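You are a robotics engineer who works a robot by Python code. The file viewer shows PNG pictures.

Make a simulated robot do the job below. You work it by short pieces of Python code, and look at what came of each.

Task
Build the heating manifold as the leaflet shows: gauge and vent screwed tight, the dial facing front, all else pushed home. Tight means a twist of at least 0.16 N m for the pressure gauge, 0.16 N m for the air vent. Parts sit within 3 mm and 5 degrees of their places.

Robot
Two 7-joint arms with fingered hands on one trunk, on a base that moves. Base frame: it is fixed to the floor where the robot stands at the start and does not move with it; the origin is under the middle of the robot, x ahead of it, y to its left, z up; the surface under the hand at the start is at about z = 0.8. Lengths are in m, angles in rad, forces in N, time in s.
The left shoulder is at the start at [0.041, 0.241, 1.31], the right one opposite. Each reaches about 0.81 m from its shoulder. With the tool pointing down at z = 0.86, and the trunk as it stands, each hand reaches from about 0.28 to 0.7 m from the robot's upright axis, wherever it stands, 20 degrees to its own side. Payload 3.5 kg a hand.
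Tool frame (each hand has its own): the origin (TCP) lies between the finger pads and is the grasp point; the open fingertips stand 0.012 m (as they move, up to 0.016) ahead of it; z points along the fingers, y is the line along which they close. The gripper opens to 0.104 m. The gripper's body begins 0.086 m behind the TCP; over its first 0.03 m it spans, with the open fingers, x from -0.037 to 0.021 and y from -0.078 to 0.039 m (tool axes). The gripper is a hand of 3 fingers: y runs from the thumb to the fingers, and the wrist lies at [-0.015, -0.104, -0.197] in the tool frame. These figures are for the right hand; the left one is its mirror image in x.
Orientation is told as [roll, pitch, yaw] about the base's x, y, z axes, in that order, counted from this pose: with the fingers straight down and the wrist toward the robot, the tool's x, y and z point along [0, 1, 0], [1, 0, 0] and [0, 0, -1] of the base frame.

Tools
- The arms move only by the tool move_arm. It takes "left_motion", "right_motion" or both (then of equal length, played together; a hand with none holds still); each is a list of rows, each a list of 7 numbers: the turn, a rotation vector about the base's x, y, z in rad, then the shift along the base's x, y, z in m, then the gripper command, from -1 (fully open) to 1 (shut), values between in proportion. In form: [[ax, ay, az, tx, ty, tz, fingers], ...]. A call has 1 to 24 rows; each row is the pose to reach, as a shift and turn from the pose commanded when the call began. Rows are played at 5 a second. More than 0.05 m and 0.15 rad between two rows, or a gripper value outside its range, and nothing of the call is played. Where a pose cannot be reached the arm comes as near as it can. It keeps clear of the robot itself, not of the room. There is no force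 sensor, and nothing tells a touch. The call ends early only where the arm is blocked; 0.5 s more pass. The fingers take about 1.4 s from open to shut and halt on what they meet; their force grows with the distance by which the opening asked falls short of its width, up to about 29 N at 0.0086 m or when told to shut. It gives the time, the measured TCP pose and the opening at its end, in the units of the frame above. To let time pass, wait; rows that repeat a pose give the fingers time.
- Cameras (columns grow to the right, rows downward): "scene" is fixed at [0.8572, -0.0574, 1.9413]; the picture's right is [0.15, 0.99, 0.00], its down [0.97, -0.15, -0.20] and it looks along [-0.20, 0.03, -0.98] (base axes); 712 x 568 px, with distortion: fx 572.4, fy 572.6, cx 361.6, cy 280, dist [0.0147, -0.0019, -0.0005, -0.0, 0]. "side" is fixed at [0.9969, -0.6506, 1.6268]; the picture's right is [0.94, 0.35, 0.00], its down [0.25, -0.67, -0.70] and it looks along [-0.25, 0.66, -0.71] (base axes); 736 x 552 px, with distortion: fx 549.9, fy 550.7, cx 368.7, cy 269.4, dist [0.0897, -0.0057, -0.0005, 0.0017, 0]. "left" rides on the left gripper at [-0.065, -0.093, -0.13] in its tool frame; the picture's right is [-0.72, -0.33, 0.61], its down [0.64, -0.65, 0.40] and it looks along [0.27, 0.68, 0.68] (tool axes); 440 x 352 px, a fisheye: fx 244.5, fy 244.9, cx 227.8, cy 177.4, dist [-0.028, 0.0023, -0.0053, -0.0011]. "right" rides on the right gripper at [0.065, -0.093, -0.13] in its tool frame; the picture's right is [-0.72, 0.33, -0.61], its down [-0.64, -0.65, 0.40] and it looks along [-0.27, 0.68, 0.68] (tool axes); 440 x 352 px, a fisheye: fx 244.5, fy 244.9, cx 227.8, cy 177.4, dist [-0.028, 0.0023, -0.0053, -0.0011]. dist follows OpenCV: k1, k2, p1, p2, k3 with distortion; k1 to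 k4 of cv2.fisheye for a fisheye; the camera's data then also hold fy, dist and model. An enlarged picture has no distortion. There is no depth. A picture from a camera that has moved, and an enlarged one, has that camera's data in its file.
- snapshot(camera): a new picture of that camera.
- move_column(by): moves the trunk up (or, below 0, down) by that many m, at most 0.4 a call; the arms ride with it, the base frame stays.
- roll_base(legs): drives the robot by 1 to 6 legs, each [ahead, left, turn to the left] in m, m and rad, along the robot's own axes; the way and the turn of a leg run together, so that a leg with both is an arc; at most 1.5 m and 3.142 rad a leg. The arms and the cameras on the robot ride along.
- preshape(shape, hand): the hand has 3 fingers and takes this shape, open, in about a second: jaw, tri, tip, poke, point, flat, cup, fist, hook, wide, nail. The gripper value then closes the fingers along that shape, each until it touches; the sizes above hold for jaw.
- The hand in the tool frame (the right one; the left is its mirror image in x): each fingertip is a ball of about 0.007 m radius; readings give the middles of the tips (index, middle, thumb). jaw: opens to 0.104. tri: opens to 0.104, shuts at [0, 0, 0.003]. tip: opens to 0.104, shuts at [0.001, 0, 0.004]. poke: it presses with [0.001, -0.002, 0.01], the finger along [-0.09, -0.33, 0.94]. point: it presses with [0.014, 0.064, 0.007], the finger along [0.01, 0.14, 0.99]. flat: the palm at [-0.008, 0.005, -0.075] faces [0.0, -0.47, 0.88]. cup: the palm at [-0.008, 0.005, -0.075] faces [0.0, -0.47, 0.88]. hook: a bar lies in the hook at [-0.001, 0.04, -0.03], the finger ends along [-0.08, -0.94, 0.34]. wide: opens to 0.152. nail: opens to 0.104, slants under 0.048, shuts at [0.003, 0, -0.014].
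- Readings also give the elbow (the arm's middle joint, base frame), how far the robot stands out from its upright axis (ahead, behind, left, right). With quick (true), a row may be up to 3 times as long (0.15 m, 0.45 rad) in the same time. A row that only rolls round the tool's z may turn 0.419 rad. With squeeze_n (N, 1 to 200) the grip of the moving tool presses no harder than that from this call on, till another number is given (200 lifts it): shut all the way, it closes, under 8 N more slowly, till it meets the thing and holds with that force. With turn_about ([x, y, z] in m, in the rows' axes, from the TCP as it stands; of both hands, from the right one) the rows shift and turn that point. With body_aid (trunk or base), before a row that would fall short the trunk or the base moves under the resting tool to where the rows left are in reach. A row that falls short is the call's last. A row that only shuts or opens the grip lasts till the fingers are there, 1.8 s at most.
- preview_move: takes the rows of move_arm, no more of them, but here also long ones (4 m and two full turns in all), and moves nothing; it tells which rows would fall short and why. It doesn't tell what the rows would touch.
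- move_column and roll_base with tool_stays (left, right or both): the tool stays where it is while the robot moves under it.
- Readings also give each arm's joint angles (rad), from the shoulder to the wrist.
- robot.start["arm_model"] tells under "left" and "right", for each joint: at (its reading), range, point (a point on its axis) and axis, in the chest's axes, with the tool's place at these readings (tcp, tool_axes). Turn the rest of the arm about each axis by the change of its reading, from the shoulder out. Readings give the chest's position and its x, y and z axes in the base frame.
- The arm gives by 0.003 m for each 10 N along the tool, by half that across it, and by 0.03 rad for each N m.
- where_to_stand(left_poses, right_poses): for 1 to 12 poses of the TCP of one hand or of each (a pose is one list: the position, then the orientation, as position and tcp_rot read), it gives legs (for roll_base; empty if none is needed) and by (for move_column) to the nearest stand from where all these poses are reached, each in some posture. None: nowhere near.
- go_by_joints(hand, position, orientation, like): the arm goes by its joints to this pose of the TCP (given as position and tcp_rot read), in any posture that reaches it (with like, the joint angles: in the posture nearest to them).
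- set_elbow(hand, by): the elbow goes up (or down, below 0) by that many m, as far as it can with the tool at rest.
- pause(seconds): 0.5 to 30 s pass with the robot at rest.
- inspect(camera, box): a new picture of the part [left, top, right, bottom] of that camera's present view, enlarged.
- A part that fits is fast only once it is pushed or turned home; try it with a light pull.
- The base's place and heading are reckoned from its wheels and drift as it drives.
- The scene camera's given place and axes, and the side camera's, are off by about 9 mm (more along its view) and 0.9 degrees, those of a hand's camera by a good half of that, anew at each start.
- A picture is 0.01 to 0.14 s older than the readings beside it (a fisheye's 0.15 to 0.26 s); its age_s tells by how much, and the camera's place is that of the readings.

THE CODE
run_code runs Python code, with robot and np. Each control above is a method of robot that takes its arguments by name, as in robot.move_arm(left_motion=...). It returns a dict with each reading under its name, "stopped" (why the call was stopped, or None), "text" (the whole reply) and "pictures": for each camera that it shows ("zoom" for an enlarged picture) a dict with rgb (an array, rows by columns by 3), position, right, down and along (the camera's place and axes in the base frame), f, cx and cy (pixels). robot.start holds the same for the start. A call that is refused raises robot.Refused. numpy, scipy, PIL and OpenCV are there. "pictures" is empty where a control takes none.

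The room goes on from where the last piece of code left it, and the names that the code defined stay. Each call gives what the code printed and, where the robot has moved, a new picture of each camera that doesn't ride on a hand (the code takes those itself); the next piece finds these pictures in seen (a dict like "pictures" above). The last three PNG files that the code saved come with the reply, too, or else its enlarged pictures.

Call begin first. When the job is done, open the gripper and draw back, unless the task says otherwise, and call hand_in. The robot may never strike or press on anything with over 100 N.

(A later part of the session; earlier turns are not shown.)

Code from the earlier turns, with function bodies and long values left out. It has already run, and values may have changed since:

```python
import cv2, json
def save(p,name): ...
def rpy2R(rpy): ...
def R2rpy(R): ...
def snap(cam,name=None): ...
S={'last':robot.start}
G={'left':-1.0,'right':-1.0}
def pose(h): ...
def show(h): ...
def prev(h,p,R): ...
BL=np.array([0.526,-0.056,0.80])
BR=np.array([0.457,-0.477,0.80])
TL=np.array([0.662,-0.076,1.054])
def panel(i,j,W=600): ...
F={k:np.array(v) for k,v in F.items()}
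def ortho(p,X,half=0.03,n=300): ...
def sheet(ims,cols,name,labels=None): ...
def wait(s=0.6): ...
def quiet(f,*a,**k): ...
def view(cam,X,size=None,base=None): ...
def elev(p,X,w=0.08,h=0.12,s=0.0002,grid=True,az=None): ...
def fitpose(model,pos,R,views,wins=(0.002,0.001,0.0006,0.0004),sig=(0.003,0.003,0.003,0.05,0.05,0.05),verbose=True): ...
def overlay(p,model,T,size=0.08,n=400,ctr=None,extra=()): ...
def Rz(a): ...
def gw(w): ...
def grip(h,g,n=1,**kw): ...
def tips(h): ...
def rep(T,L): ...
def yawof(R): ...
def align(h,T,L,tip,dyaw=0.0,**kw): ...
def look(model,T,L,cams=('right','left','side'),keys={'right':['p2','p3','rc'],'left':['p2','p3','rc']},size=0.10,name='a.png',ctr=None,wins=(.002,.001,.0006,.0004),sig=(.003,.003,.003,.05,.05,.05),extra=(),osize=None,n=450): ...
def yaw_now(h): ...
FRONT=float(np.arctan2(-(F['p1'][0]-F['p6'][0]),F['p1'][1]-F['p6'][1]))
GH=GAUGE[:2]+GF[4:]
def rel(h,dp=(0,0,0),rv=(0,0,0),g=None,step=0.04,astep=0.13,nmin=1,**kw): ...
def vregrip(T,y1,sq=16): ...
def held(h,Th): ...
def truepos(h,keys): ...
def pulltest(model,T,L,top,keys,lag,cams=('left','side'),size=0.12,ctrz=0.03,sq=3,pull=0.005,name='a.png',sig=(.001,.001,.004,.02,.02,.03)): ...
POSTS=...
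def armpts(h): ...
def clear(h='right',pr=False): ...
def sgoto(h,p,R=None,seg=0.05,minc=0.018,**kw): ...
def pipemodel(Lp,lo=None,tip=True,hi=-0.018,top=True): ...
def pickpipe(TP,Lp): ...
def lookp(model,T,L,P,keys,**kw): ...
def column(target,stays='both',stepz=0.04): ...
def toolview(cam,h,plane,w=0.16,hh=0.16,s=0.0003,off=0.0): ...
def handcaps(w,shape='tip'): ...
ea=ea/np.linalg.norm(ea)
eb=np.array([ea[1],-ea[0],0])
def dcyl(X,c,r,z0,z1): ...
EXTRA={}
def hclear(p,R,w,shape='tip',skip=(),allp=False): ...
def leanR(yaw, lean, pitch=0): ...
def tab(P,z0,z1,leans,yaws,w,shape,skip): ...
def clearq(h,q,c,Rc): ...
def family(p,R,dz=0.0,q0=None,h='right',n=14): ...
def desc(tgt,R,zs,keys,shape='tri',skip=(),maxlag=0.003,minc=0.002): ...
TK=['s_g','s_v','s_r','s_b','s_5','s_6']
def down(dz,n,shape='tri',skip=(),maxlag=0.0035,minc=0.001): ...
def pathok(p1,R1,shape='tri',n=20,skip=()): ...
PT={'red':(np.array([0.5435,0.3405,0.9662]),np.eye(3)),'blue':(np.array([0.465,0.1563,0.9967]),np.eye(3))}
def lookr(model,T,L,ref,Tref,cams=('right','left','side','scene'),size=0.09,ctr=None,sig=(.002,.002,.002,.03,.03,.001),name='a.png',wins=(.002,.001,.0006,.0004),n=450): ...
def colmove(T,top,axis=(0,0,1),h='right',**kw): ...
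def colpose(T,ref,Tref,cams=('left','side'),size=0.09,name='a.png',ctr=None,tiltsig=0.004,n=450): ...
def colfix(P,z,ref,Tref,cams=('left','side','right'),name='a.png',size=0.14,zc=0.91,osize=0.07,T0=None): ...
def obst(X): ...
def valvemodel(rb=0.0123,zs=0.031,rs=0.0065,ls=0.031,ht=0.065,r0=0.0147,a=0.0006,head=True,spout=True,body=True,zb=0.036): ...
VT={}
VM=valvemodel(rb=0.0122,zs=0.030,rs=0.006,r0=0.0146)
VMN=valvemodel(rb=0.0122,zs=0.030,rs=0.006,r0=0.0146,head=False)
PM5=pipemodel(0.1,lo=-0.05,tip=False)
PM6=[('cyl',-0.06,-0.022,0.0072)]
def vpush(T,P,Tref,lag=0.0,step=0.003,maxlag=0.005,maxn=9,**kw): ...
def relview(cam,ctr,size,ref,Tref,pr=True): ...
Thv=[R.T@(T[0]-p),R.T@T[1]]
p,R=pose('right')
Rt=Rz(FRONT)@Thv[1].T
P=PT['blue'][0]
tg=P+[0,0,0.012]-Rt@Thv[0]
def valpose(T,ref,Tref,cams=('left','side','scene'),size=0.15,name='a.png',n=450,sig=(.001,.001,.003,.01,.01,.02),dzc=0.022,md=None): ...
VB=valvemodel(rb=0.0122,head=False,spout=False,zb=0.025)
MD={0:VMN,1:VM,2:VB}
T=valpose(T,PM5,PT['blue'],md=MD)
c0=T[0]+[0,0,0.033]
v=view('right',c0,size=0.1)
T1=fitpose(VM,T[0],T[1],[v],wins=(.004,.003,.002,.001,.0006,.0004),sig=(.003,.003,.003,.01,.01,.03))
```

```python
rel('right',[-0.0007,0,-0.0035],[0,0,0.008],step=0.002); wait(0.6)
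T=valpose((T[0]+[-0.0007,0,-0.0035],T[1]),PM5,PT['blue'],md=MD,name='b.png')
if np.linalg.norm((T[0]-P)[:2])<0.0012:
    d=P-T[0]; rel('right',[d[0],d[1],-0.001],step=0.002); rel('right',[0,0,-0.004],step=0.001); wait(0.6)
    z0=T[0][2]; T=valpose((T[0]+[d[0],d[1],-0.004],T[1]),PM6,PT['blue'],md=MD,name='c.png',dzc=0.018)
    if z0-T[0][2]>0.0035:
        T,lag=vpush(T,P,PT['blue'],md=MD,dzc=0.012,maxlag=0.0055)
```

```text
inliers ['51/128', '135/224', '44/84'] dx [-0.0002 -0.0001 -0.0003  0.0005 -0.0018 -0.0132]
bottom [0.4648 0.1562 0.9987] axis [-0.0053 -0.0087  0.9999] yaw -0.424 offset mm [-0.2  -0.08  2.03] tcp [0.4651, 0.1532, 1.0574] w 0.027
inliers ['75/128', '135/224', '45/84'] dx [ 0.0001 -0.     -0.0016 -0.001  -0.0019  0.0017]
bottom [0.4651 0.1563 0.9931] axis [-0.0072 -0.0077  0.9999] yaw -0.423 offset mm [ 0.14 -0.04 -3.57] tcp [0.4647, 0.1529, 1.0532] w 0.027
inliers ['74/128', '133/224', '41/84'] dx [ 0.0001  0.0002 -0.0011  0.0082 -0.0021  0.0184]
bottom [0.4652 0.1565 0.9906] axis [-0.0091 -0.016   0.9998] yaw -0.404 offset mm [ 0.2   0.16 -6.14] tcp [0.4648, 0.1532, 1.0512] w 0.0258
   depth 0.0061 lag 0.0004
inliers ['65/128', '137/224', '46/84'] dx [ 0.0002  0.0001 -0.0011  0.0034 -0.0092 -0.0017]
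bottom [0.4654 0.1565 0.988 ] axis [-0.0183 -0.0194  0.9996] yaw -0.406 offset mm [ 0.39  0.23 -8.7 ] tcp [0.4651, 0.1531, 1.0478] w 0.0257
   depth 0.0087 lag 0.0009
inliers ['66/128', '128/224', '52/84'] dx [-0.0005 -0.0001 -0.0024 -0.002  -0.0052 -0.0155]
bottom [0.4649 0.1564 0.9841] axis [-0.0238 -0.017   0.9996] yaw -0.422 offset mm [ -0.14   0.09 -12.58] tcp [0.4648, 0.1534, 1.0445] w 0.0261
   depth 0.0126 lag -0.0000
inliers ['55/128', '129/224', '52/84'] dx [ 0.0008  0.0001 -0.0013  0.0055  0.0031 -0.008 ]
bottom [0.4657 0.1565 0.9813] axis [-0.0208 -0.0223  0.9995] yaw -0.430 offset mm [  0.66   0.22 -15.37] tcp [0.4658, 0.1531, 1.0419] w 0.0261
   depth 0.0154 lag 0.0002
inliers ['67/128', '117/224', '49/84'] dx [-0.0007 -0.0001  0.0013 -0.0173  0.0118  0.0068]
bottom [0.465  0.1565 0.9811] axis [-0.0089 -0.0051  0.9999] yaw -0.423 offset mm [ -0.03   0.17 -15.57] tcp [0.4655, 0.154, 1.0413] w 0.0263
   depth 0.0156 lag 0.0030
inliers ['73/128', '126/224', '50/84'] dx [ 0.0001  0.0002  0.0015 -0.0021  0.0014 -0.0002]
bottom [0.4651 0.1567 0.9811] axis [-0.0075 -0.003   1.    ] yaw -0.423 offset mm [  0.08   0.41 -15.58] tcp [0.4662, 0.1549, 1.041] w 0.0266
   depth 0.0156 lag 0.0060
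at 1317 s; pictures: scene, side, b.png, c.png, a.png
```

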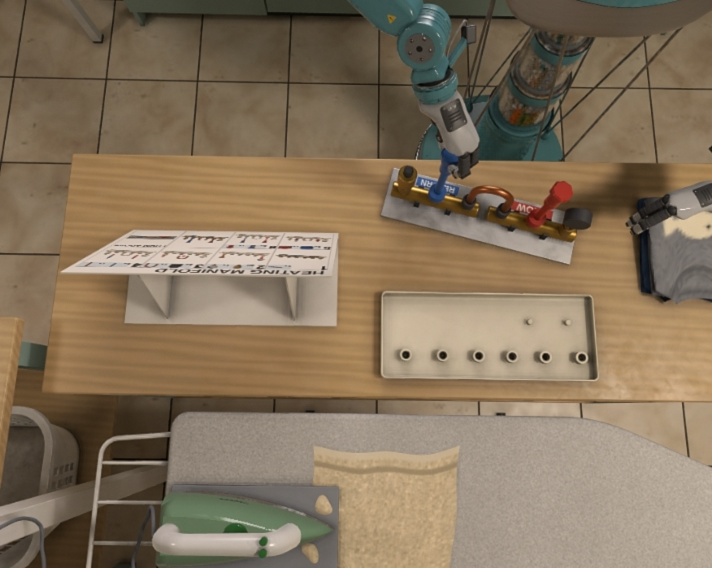

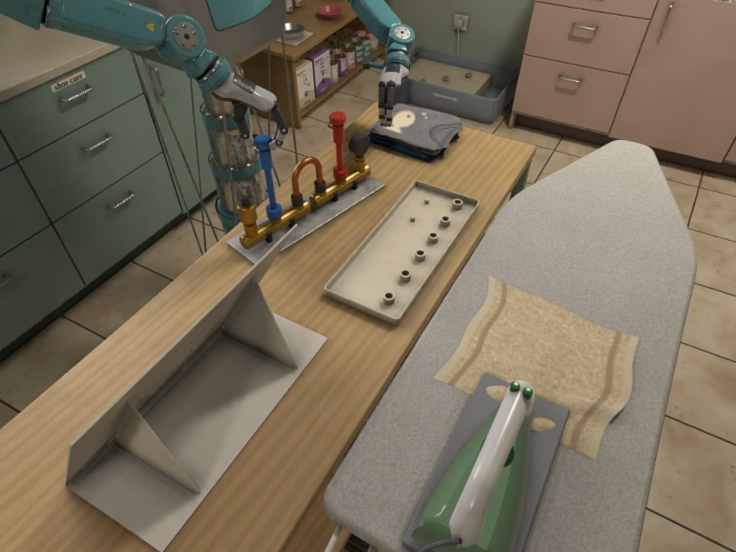

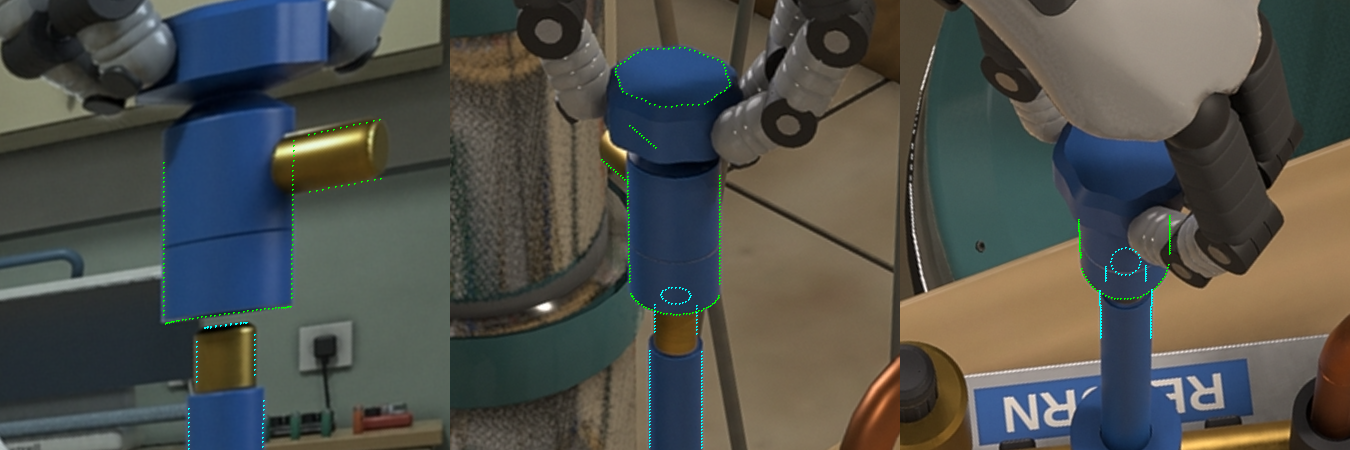

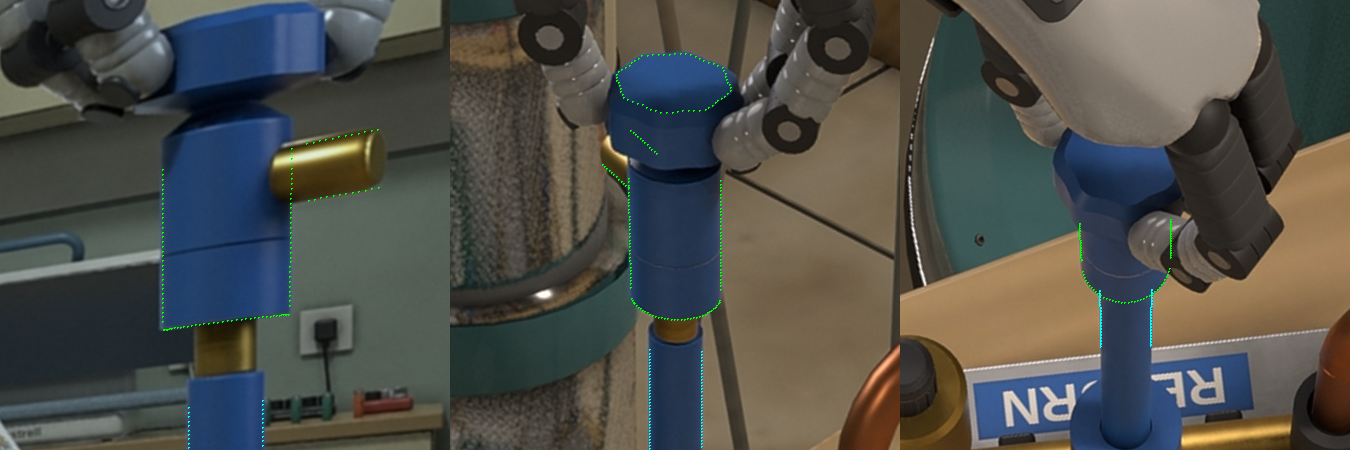

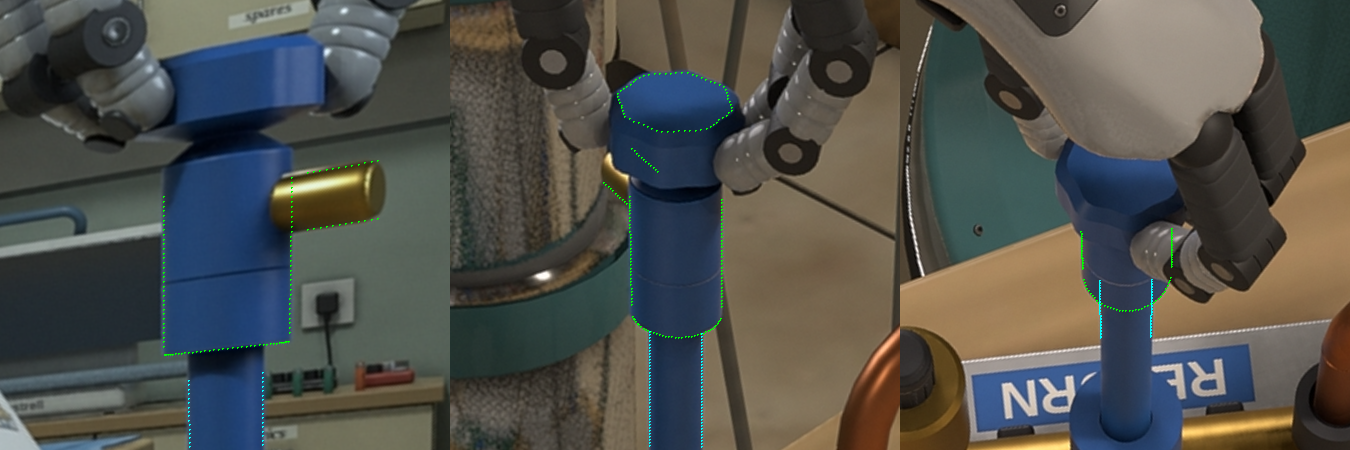

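```python
kw=dict(md=MD,dzc=0.012)
rel('right',[0,0,0.0052],step=0.002); grip('right',1.0,2,squeeze_n=3); wait(0.5)
T=valpose(T,PM6,PT['blue'],name='c.png',**kw)
rel('right',[0,0,0.0055],step=0.001); wait(0.6)
T=valpose(T,PM6,PT['blue'],name='b.png',**kw)
grip('right',gw(0.046),3); wait(0.8); tips('right')
T=valpose(T,PM6,PT['blue'],**kw)
```

```text
inliers ['65/128', '120/224', '46/84'] dx [-0.     -0.0001 -0.0001 -0.0003  0.0007  0.0002]
bottom [0.4651 0.1566 0.9811] axis [-0.0068 -0.0027  1.    ] yaw -0.423 offset mm [  0.06   0.27 -15.64] tcp [0.4648, 0.1537, 1.0408] w 0.0271
inliers ['74/128', '116/224', '52/84'] dx [-0.0001 -0.0002  0.     -0.0011  0.0014  0.001 ]
bottom [0.4649 0.1564 0.9811] axis [-0.0054 -0.0016  1.    ] yaw -0.422 offset mm [ -0.07   0.05 -15.62] tcp [0.4648, 0.1534, 1.0457] w 0.0281
tips [[0.0087, 0.0303, 0.0036], [-0.0085, 0.0298, 0.0038], [0.0001, -0.0324, 0.0029]] w 0.0453
inliers ['75/128', '118/224', '48/84'] dx [ 0.0001  0.0002 -0.     -0.0023 -0.0011 -0.0009]
bottom [0.465  0.1565 0.981 ] axis [-0.0065  0.0007  1.    ] yaw -0.422 offset mm [  0.02   0.23 -15.65] tcp [0.4643, 0.1545, 1.0468] w 0.0453
at 1323 s; pictures: scene, side, c.png, b.png, a.png
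```

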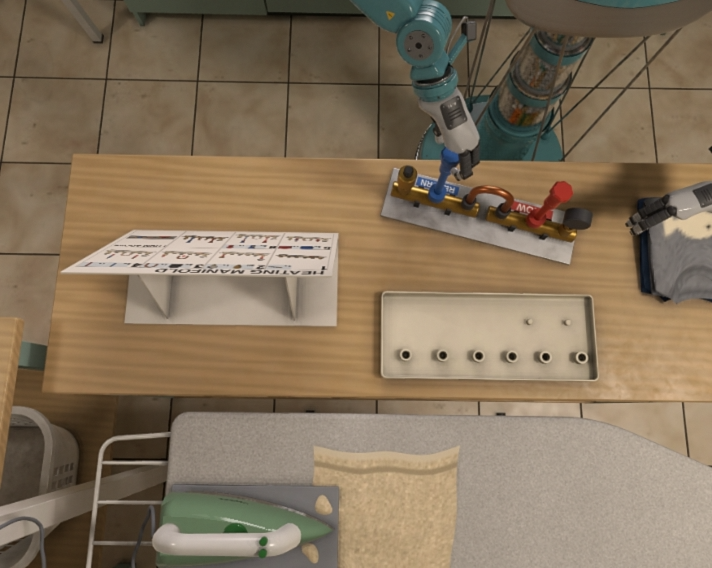

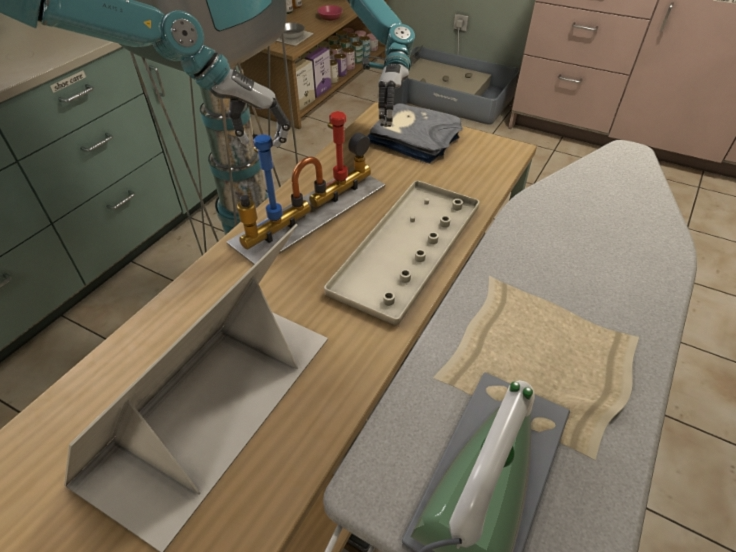

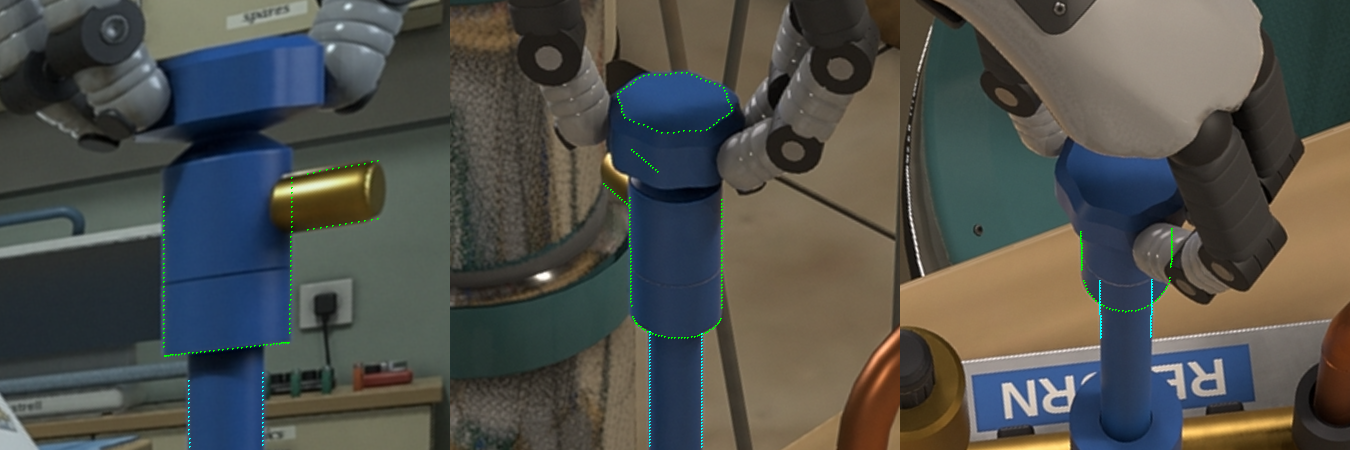

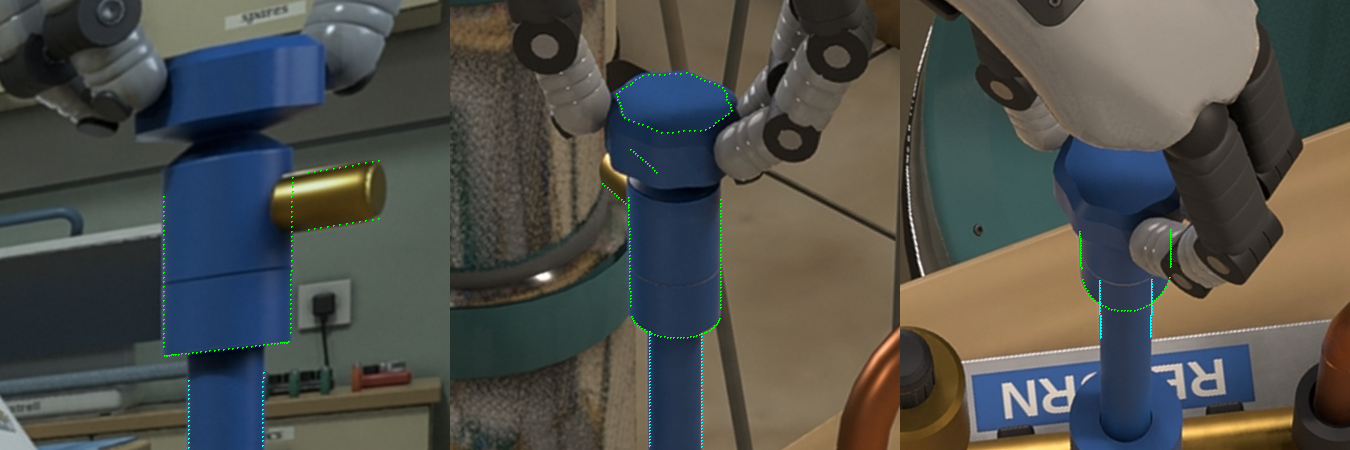

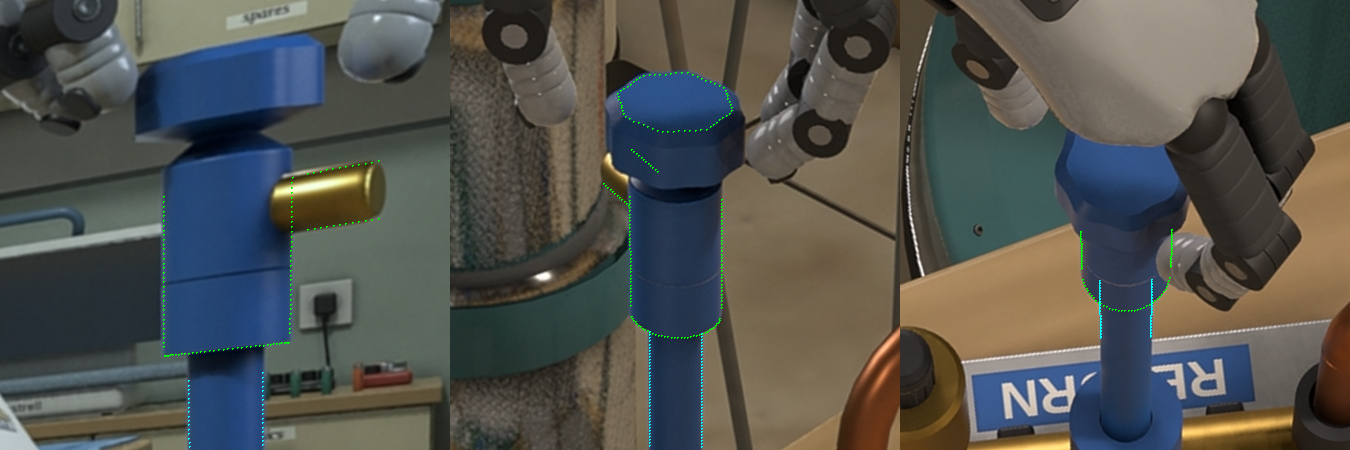

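```python
POSTS['blue']=(0.465,0.1563,1.047,0.019); EXTRA['bluev']=(F['p5'],0.019,0.98,1.047)
rel('right',[0,0,0.05],step=0.01); wait(0.5); show('right')
print(TL,BL,BR)
Rq=rpy2R([0,-0.35,-0.55]); pq=np.array([0.44,-0.16,1.13])
print(prev('right',[0.46,0.05,1.12],rpy2R([0,0,0.2]))); print(pathok([0.46,0.05,1.12],rpy2R([0,0,0.2])))
sgoto('right',[0.46,0.05,1.12],rpy2R([0,0,0.2]),seg=0.04)
print(prev('right',pq,Rq))
sgoto('right',pq,Rq,seg=0.04); wait(0.6); show('right'); clear('right',True)
snap('right','right.png')
```

```text
right t 1325.2 pos [0.4636, 0.1535, 1.0958] rot [0.004, -0.001, 0.37] w 0.0453 j [1.597, 1.421, -2.012, 2.34, 0.846, -0.702, 0.682] stop None
[ 0.662 -0.076  1.054] [ 0.526 -0.056  0.8  ] [ 0.457 -0.477  0.8  ]
every row is in reach
right fingertips at the last pose, as now bent (base frame): [[0.489, 0.065, 1.117], [0.492, 0.047, 1.117], [0.43, 0.044, 1.118]]
(0.0389, 'index0', 'bluev')
min clearance 0.138
every row is in reach
right fingertips at the last pose, as now bent (base frame): [[0.471, -0.169, 1.136], [0.461, -0.184, 1.136], [0.416, -0.146, 1.116]]
min clearance 0.192
right t 1333.2 pos [0.4411, -0.16, 1.1296] rot [0.001, -0.35, -0.545] w 0.0453 j [1.955, 1.958, -2.218, 1.974, 0.499, -0.555, 1.014] stop None
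clearance 0.242 cam-blue elbow [ 0.0238 -0.0407  1.3494] wrist [ 0.2908 -0.0865  1.2791]
at 1333 s; pictures: scene, side, right.png
```

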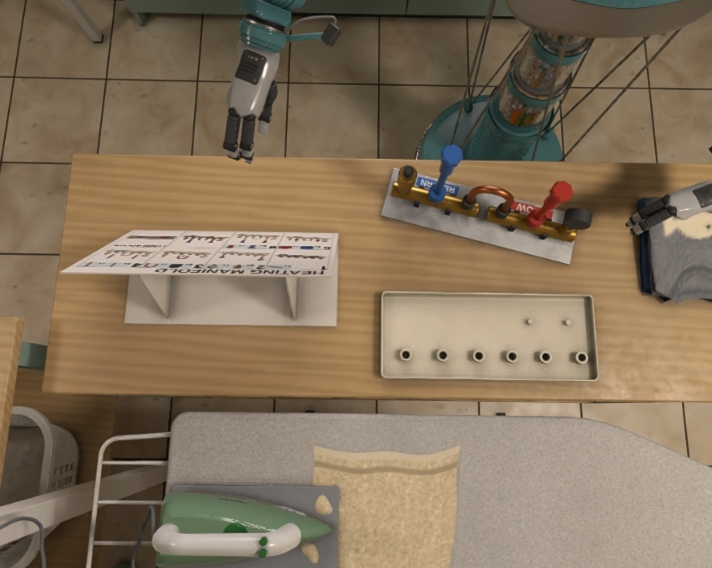

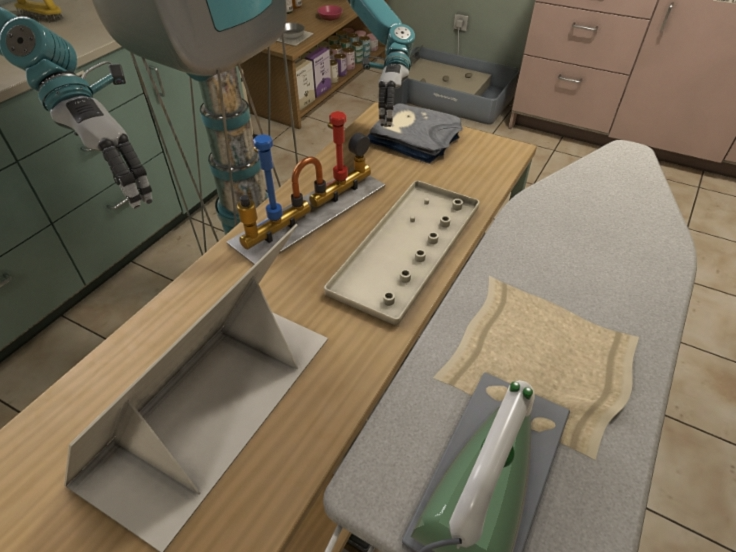

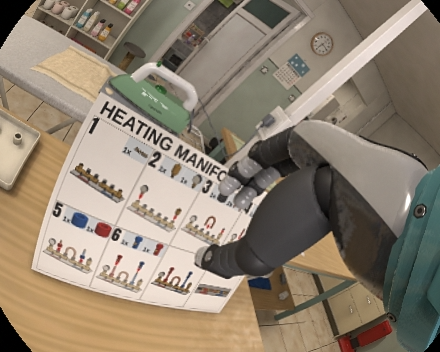

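```python
grip('right',-1.0,2,squeeze_n=200); wait(0.6)
sheet([panel(1,1,W=480),panel(2,1,W=480),panel(3,1,W=480)],3,'a.png')
C=(F['p3']+F['p4'])/2+[0,0,0.05]
save(view('side',C,size=0.42),'b.png'); save(view('left',C,size=0.33),'c.png')
```

```text
at 1335 s; pictures: scene, side, a.png, b.png, c.png
```

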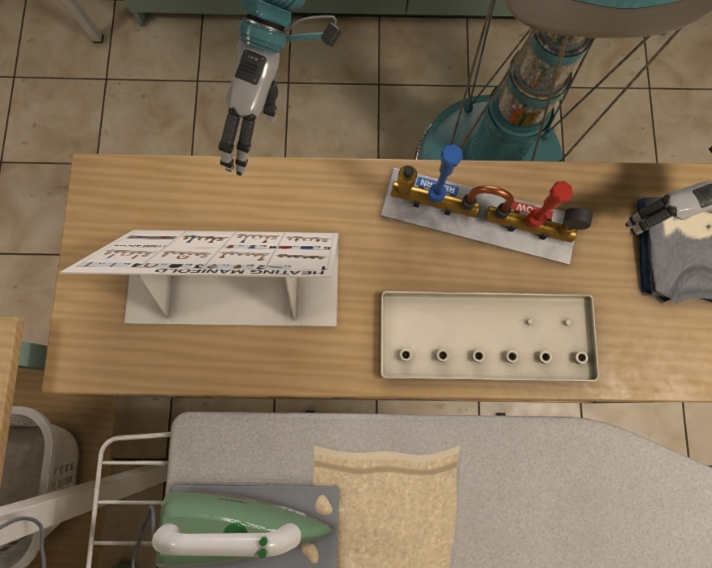

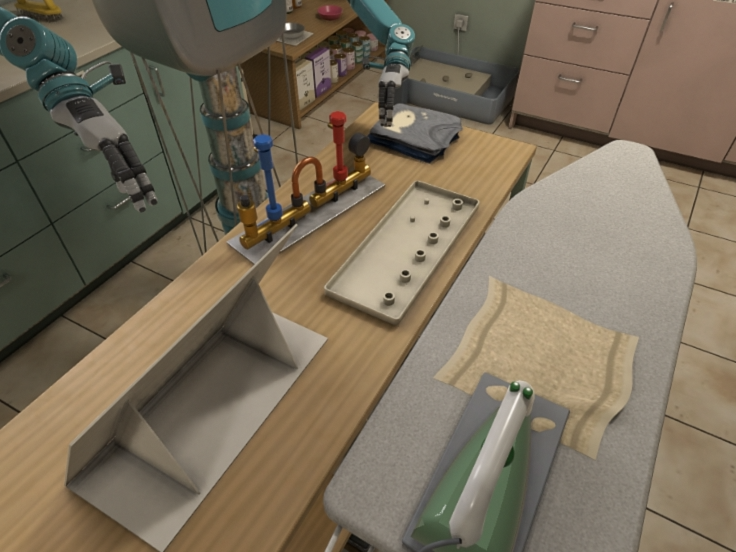

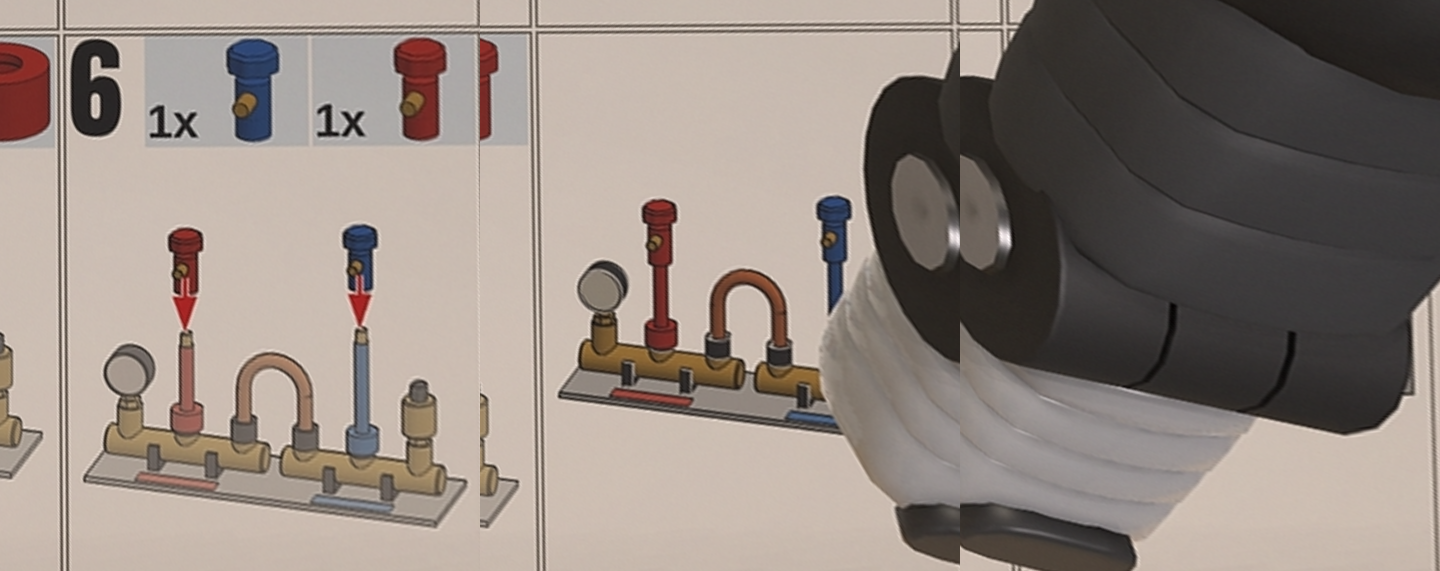

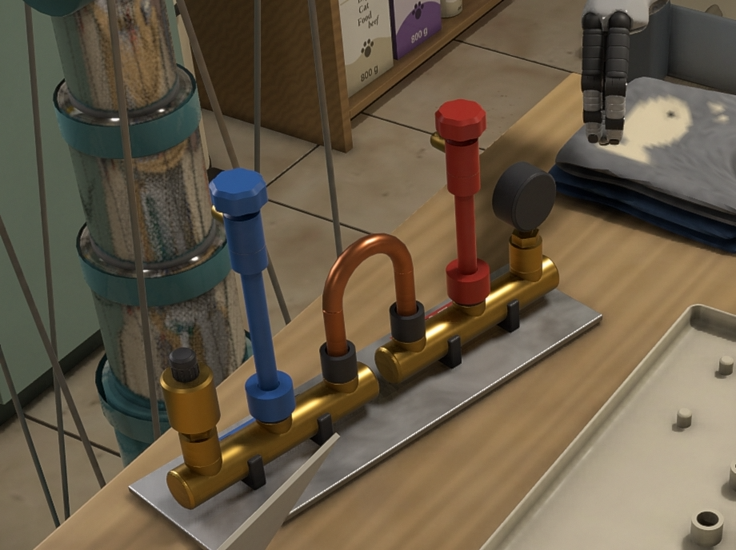

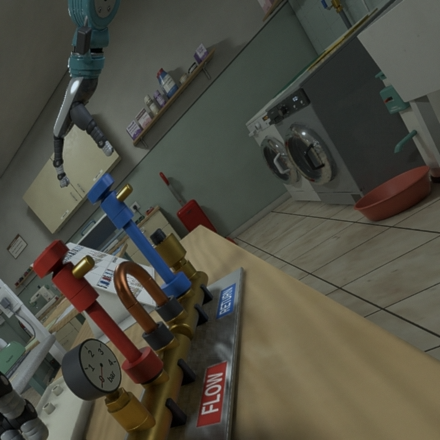

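```python
rel('right',[-0.02,-0.02,0],[0,0,-0.35]); wait(0.6)
sheet([panel(2,1,W=600),panel(3,1,W=600)],2,'a.png')
print(robot.preview_move(left_motion=[[0,0,0,-0.02,0.08,0.14,G['left']]])['text'])
rel('left',[0,0.01,0.06],step=0.02); rel('left',[-0.02,0.08,0.09],step=0.03); grip('left',-1.0,2); wait(0.8); show('left'); show('right')
C=(F['p3']+F['p4'])/2
Tr=valpose(VT['red_final'],PM6,PT['red'],cams=('side','scene'),dzc=0.015,name='b.png')
Tb=valpose(T,PM6,PT['blue'],cams=('side','scene'),dzc=0.015,name='c.png')
print('FRONT',FRONT)
```

```text
every row is in reach
left fingertips at the last pose, as now bent (base frame): [[0.576, 0.568, 1.066], [0.592, 0.572, 1.067], [0.577, 0.586, 1.056]]
left t 1345.8 pos [0.5779, 0.5891, 1.0747] rot [0.005, -0.602, -1.329] w 0.0955 j [0.25, 1.016, -0.611, 1.827, 2.185, -0.635, -1.388] stop None
right t 1345.8 pos [0.4207, -0.1806, 1.1297] rot [-0.003, -0.356, -0.9] w 0.1006 j [1.972, 1.909, -2.271, 2.044, 0.262, -0.927, 1.445] stop None
inliers ['165/224', '118/224'] dx [ 0.0001 -0.      0.0001 -0.0008  0.0007  0.0031]
bottom [0.5437 0.3402 0.9514] axis [-0.0031 -0.0033  1.    ] yaw -0.389 offset mm [  0.19  -0.34 -14.75] tcp [0.4207, -0.1806, 1.1297] w 0.1006
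inliers ['138/224', '108/224'] dx [ 0.0001 -0.      0.0003  0.0064  0.0036  0.0034]
bottom [0.4651 0.1565 0.9814] axis [-0.0029 -0.0057  1.    ] yaw -0.419 offset mm [  0.11   0.21 -15.33] tcp [0.4207, -0.1806, 1.1297] w 0.1006
FRONT -0.40401698785108264
at 1347 s; pictures: scene, side, a.png, b.png, c.png
```

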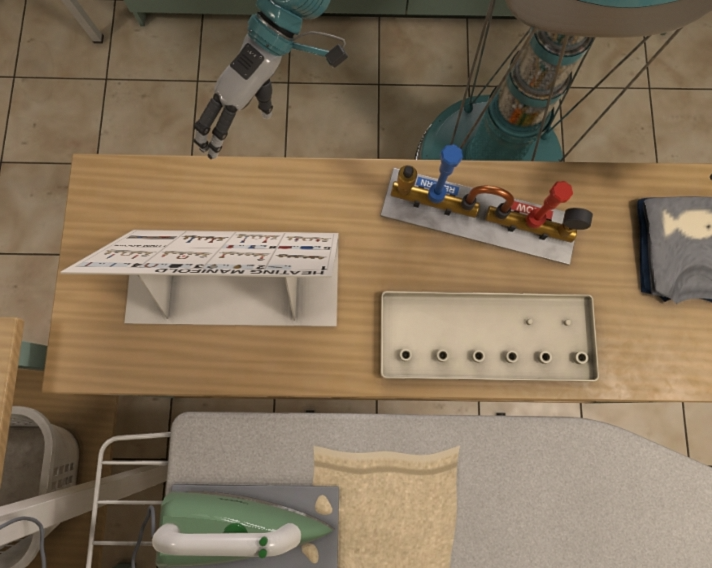

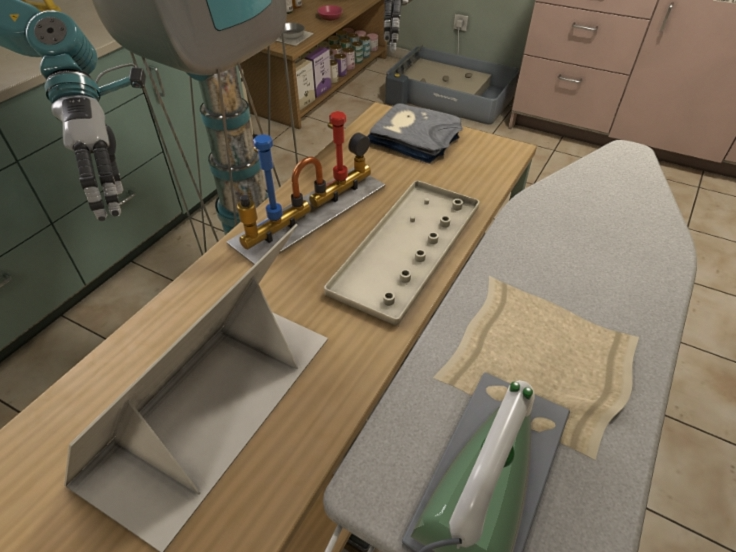

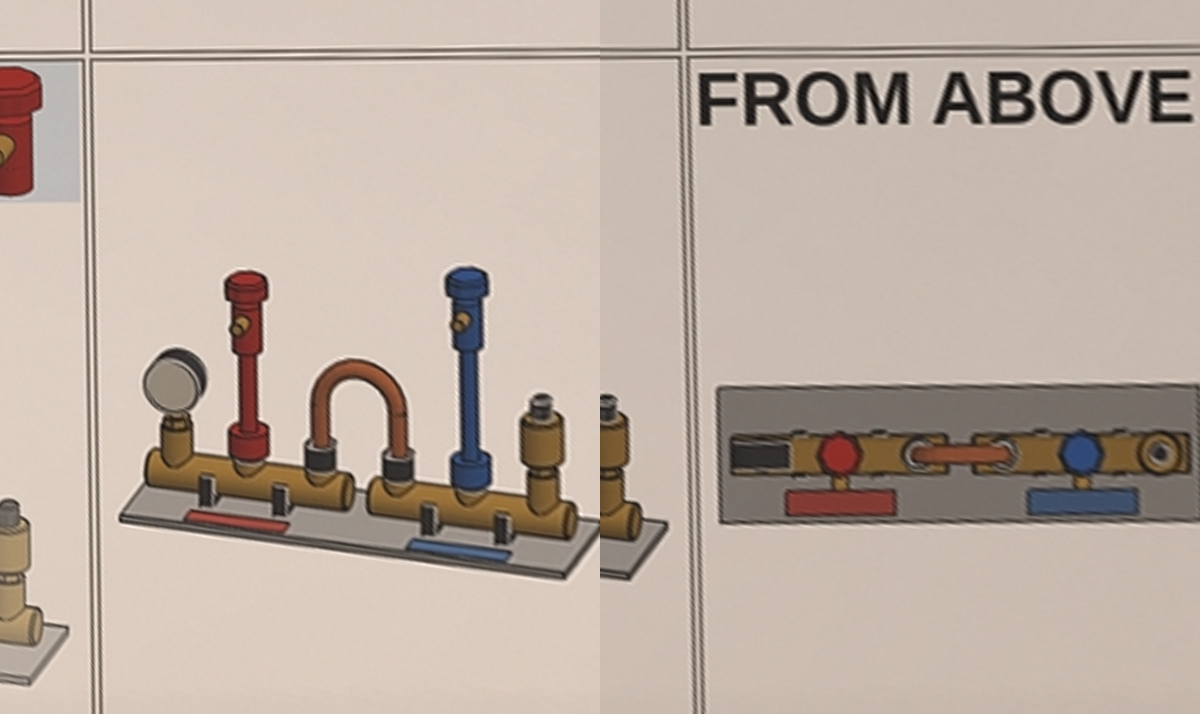

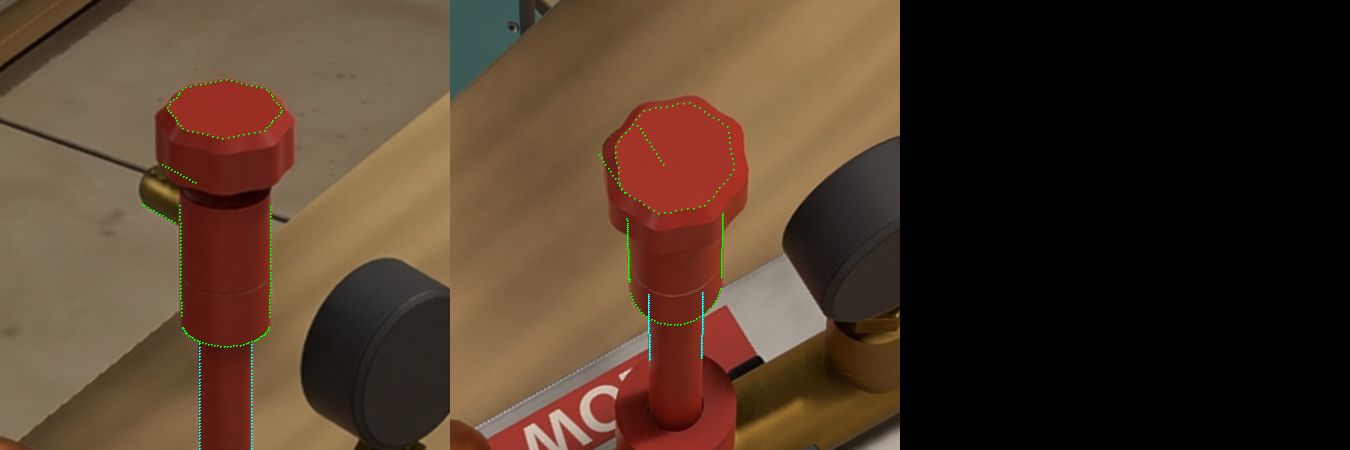

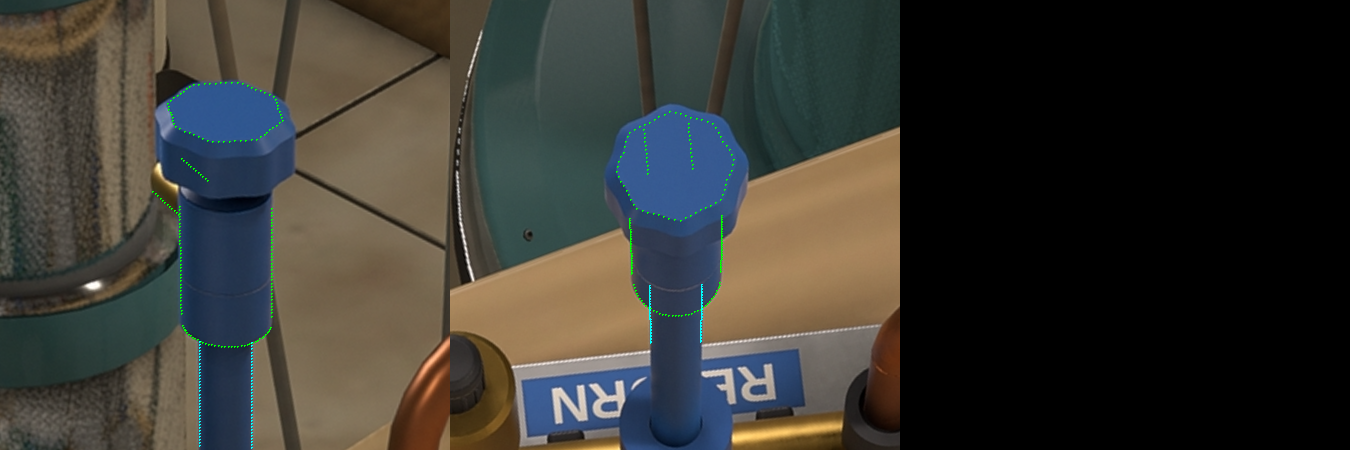

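```python
wait(2.0)
s0=np.asarray(robot.start['pictures']['scene']['rgb']); s1=np.asarray(snap('scene')['rgb'])
sheet([s0,s1],2,'a.png')
X=np.r_[F['p1'][:2],0.914]; v=view('scene',X,size=0.09); im=ortho(v,X+[0,0,0.0],0.04,450).copy()
s=450/0.08
def uv(d): return (int(round(225-d[1]*s)),int(round(225-d[0]*s)))
for off in (-0.012,0.012): cv2.line(im,uv(eb*off-ea*0.04),uv(eb*off+ea*0.04),(0,255,0),1)
Xv=np.r_[F['p6'][:2],0.905]
sheet([im,elev(view('side',Xv,size=0.11),Xv,w=0.1,h=0.1,s=0.1/450),elev(view('side',X,size=0.11),X-[0,0,0.009],w=0.1,h=0.1,s=0.1/450)],3,'b.png')
gm=[k for k in globals() if k.upper().startswith('G') and isinstance(globals()[k],list)]; print(gm)
```

```text
['good', 'GAUGE', 'GH', 'GAPS', 'GF']
at 1352 s; pictures: scene, side, a.png, b.png
```

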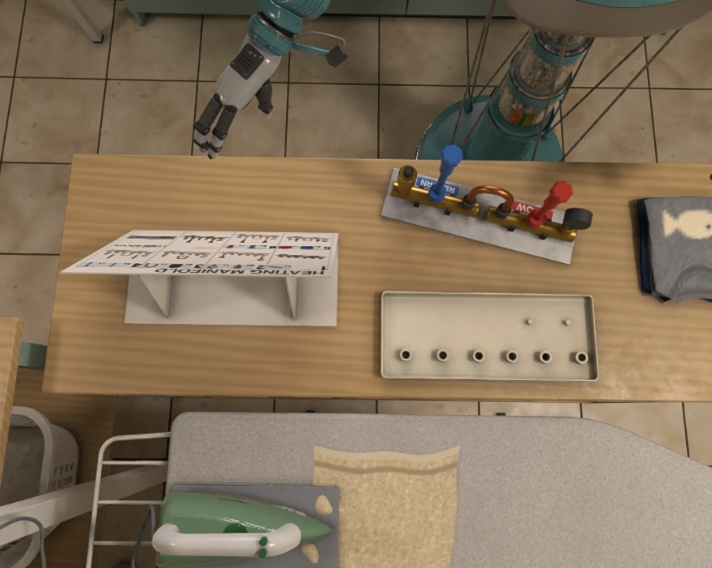

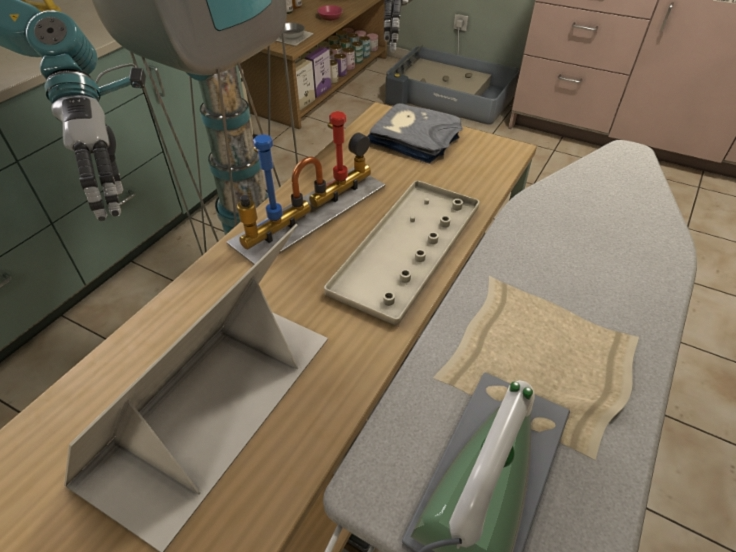

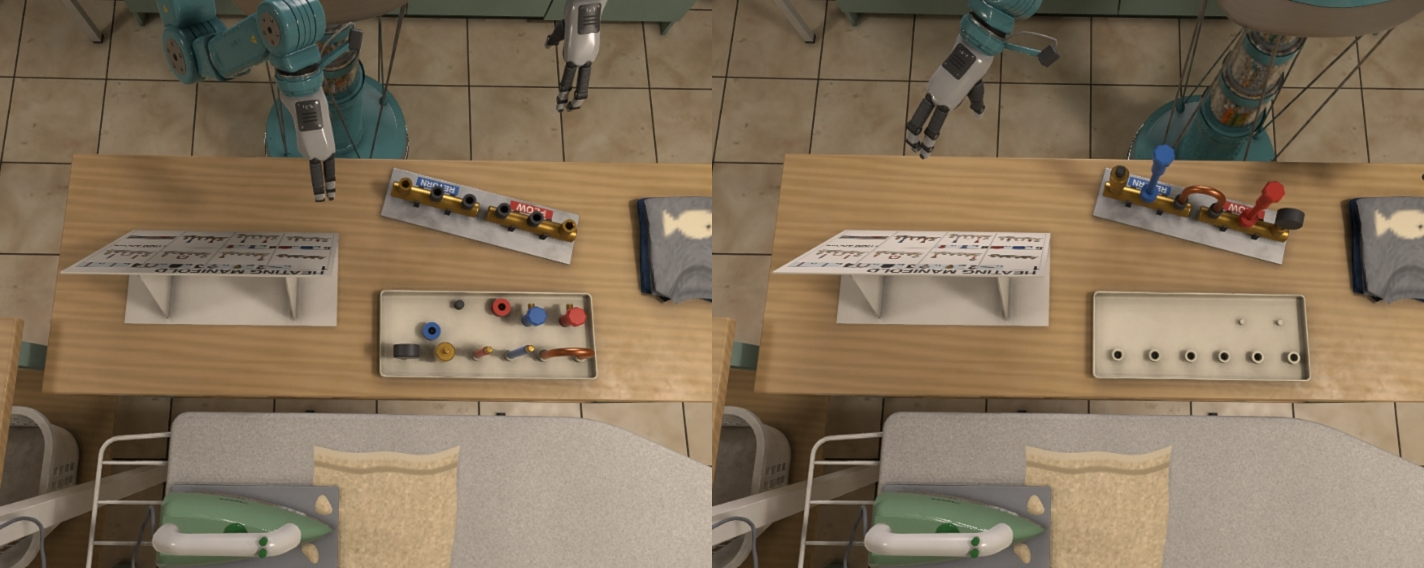

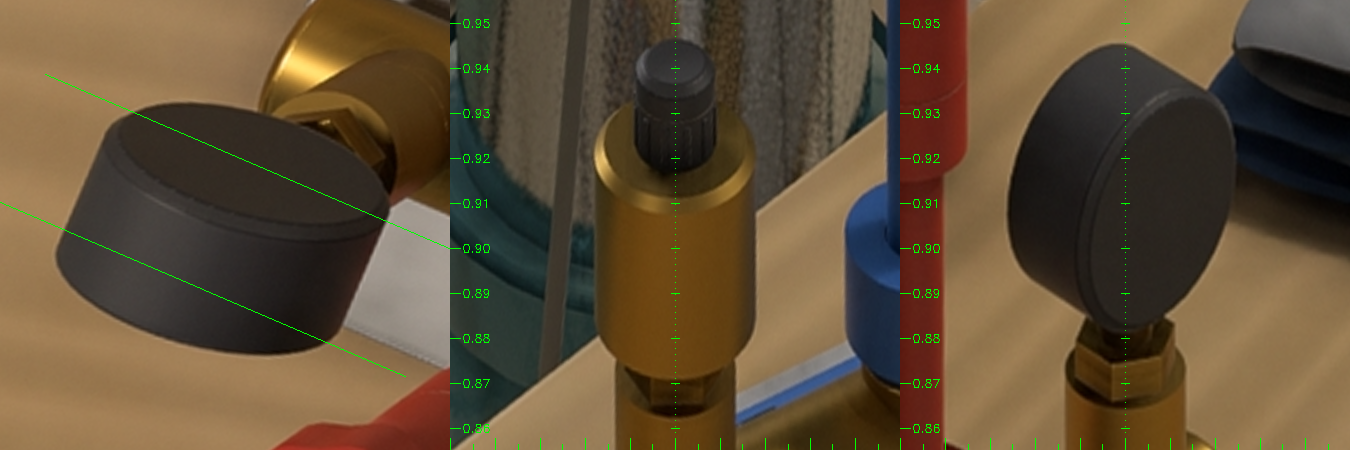

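```python
print(GH)
vs=[view('side',X,size=0.1),view('scene',X,size=0.1)]
for z0 in (0.914,):
    Tg=fitpose(GH,np.r_[F['p1'][:2],z0],Rz(FRONT),vs,wins=(.002,.001,.0006,.0004),sig=(.0005,.0005,.002,.002,.002,.1)); print(Tg[0],'yaw %.3f'%yawof(Tg[1]),'front %.3f'%FRONT)
sheet([overlay(v,GH,Tg,size=0.08,n=450) for v in vs],2,'a.png')
```

```text
[('circ', (-0.0123, 0, 0), (-1, 0, 0), 0.0232), ('gcyl', (-0.009, 0, 0), (0.009, 0, 0), 0.025), ('cyl', -0.031, -0.028, 0.006), ('hex', -0.0405, -0.0325, 0.0113)]
inliers ['66/126', '56/126'] dx [-0.0004  0.0001 -0.0003 -0.0002 -0.012  -0.0168]
[0.5688 0.4    0.9137] yaw -0.421 front -0.404
at 1354 s; pictures: a.png
```

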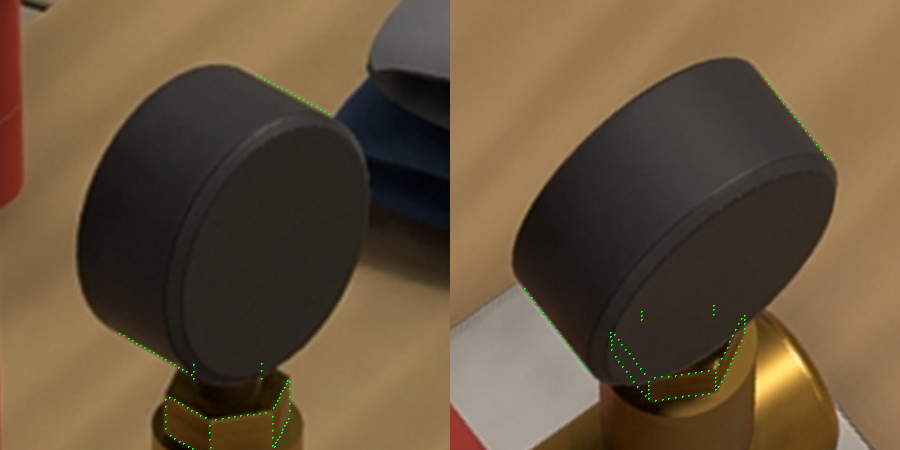

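Request:
hand_in()

```text
Handed in.
```

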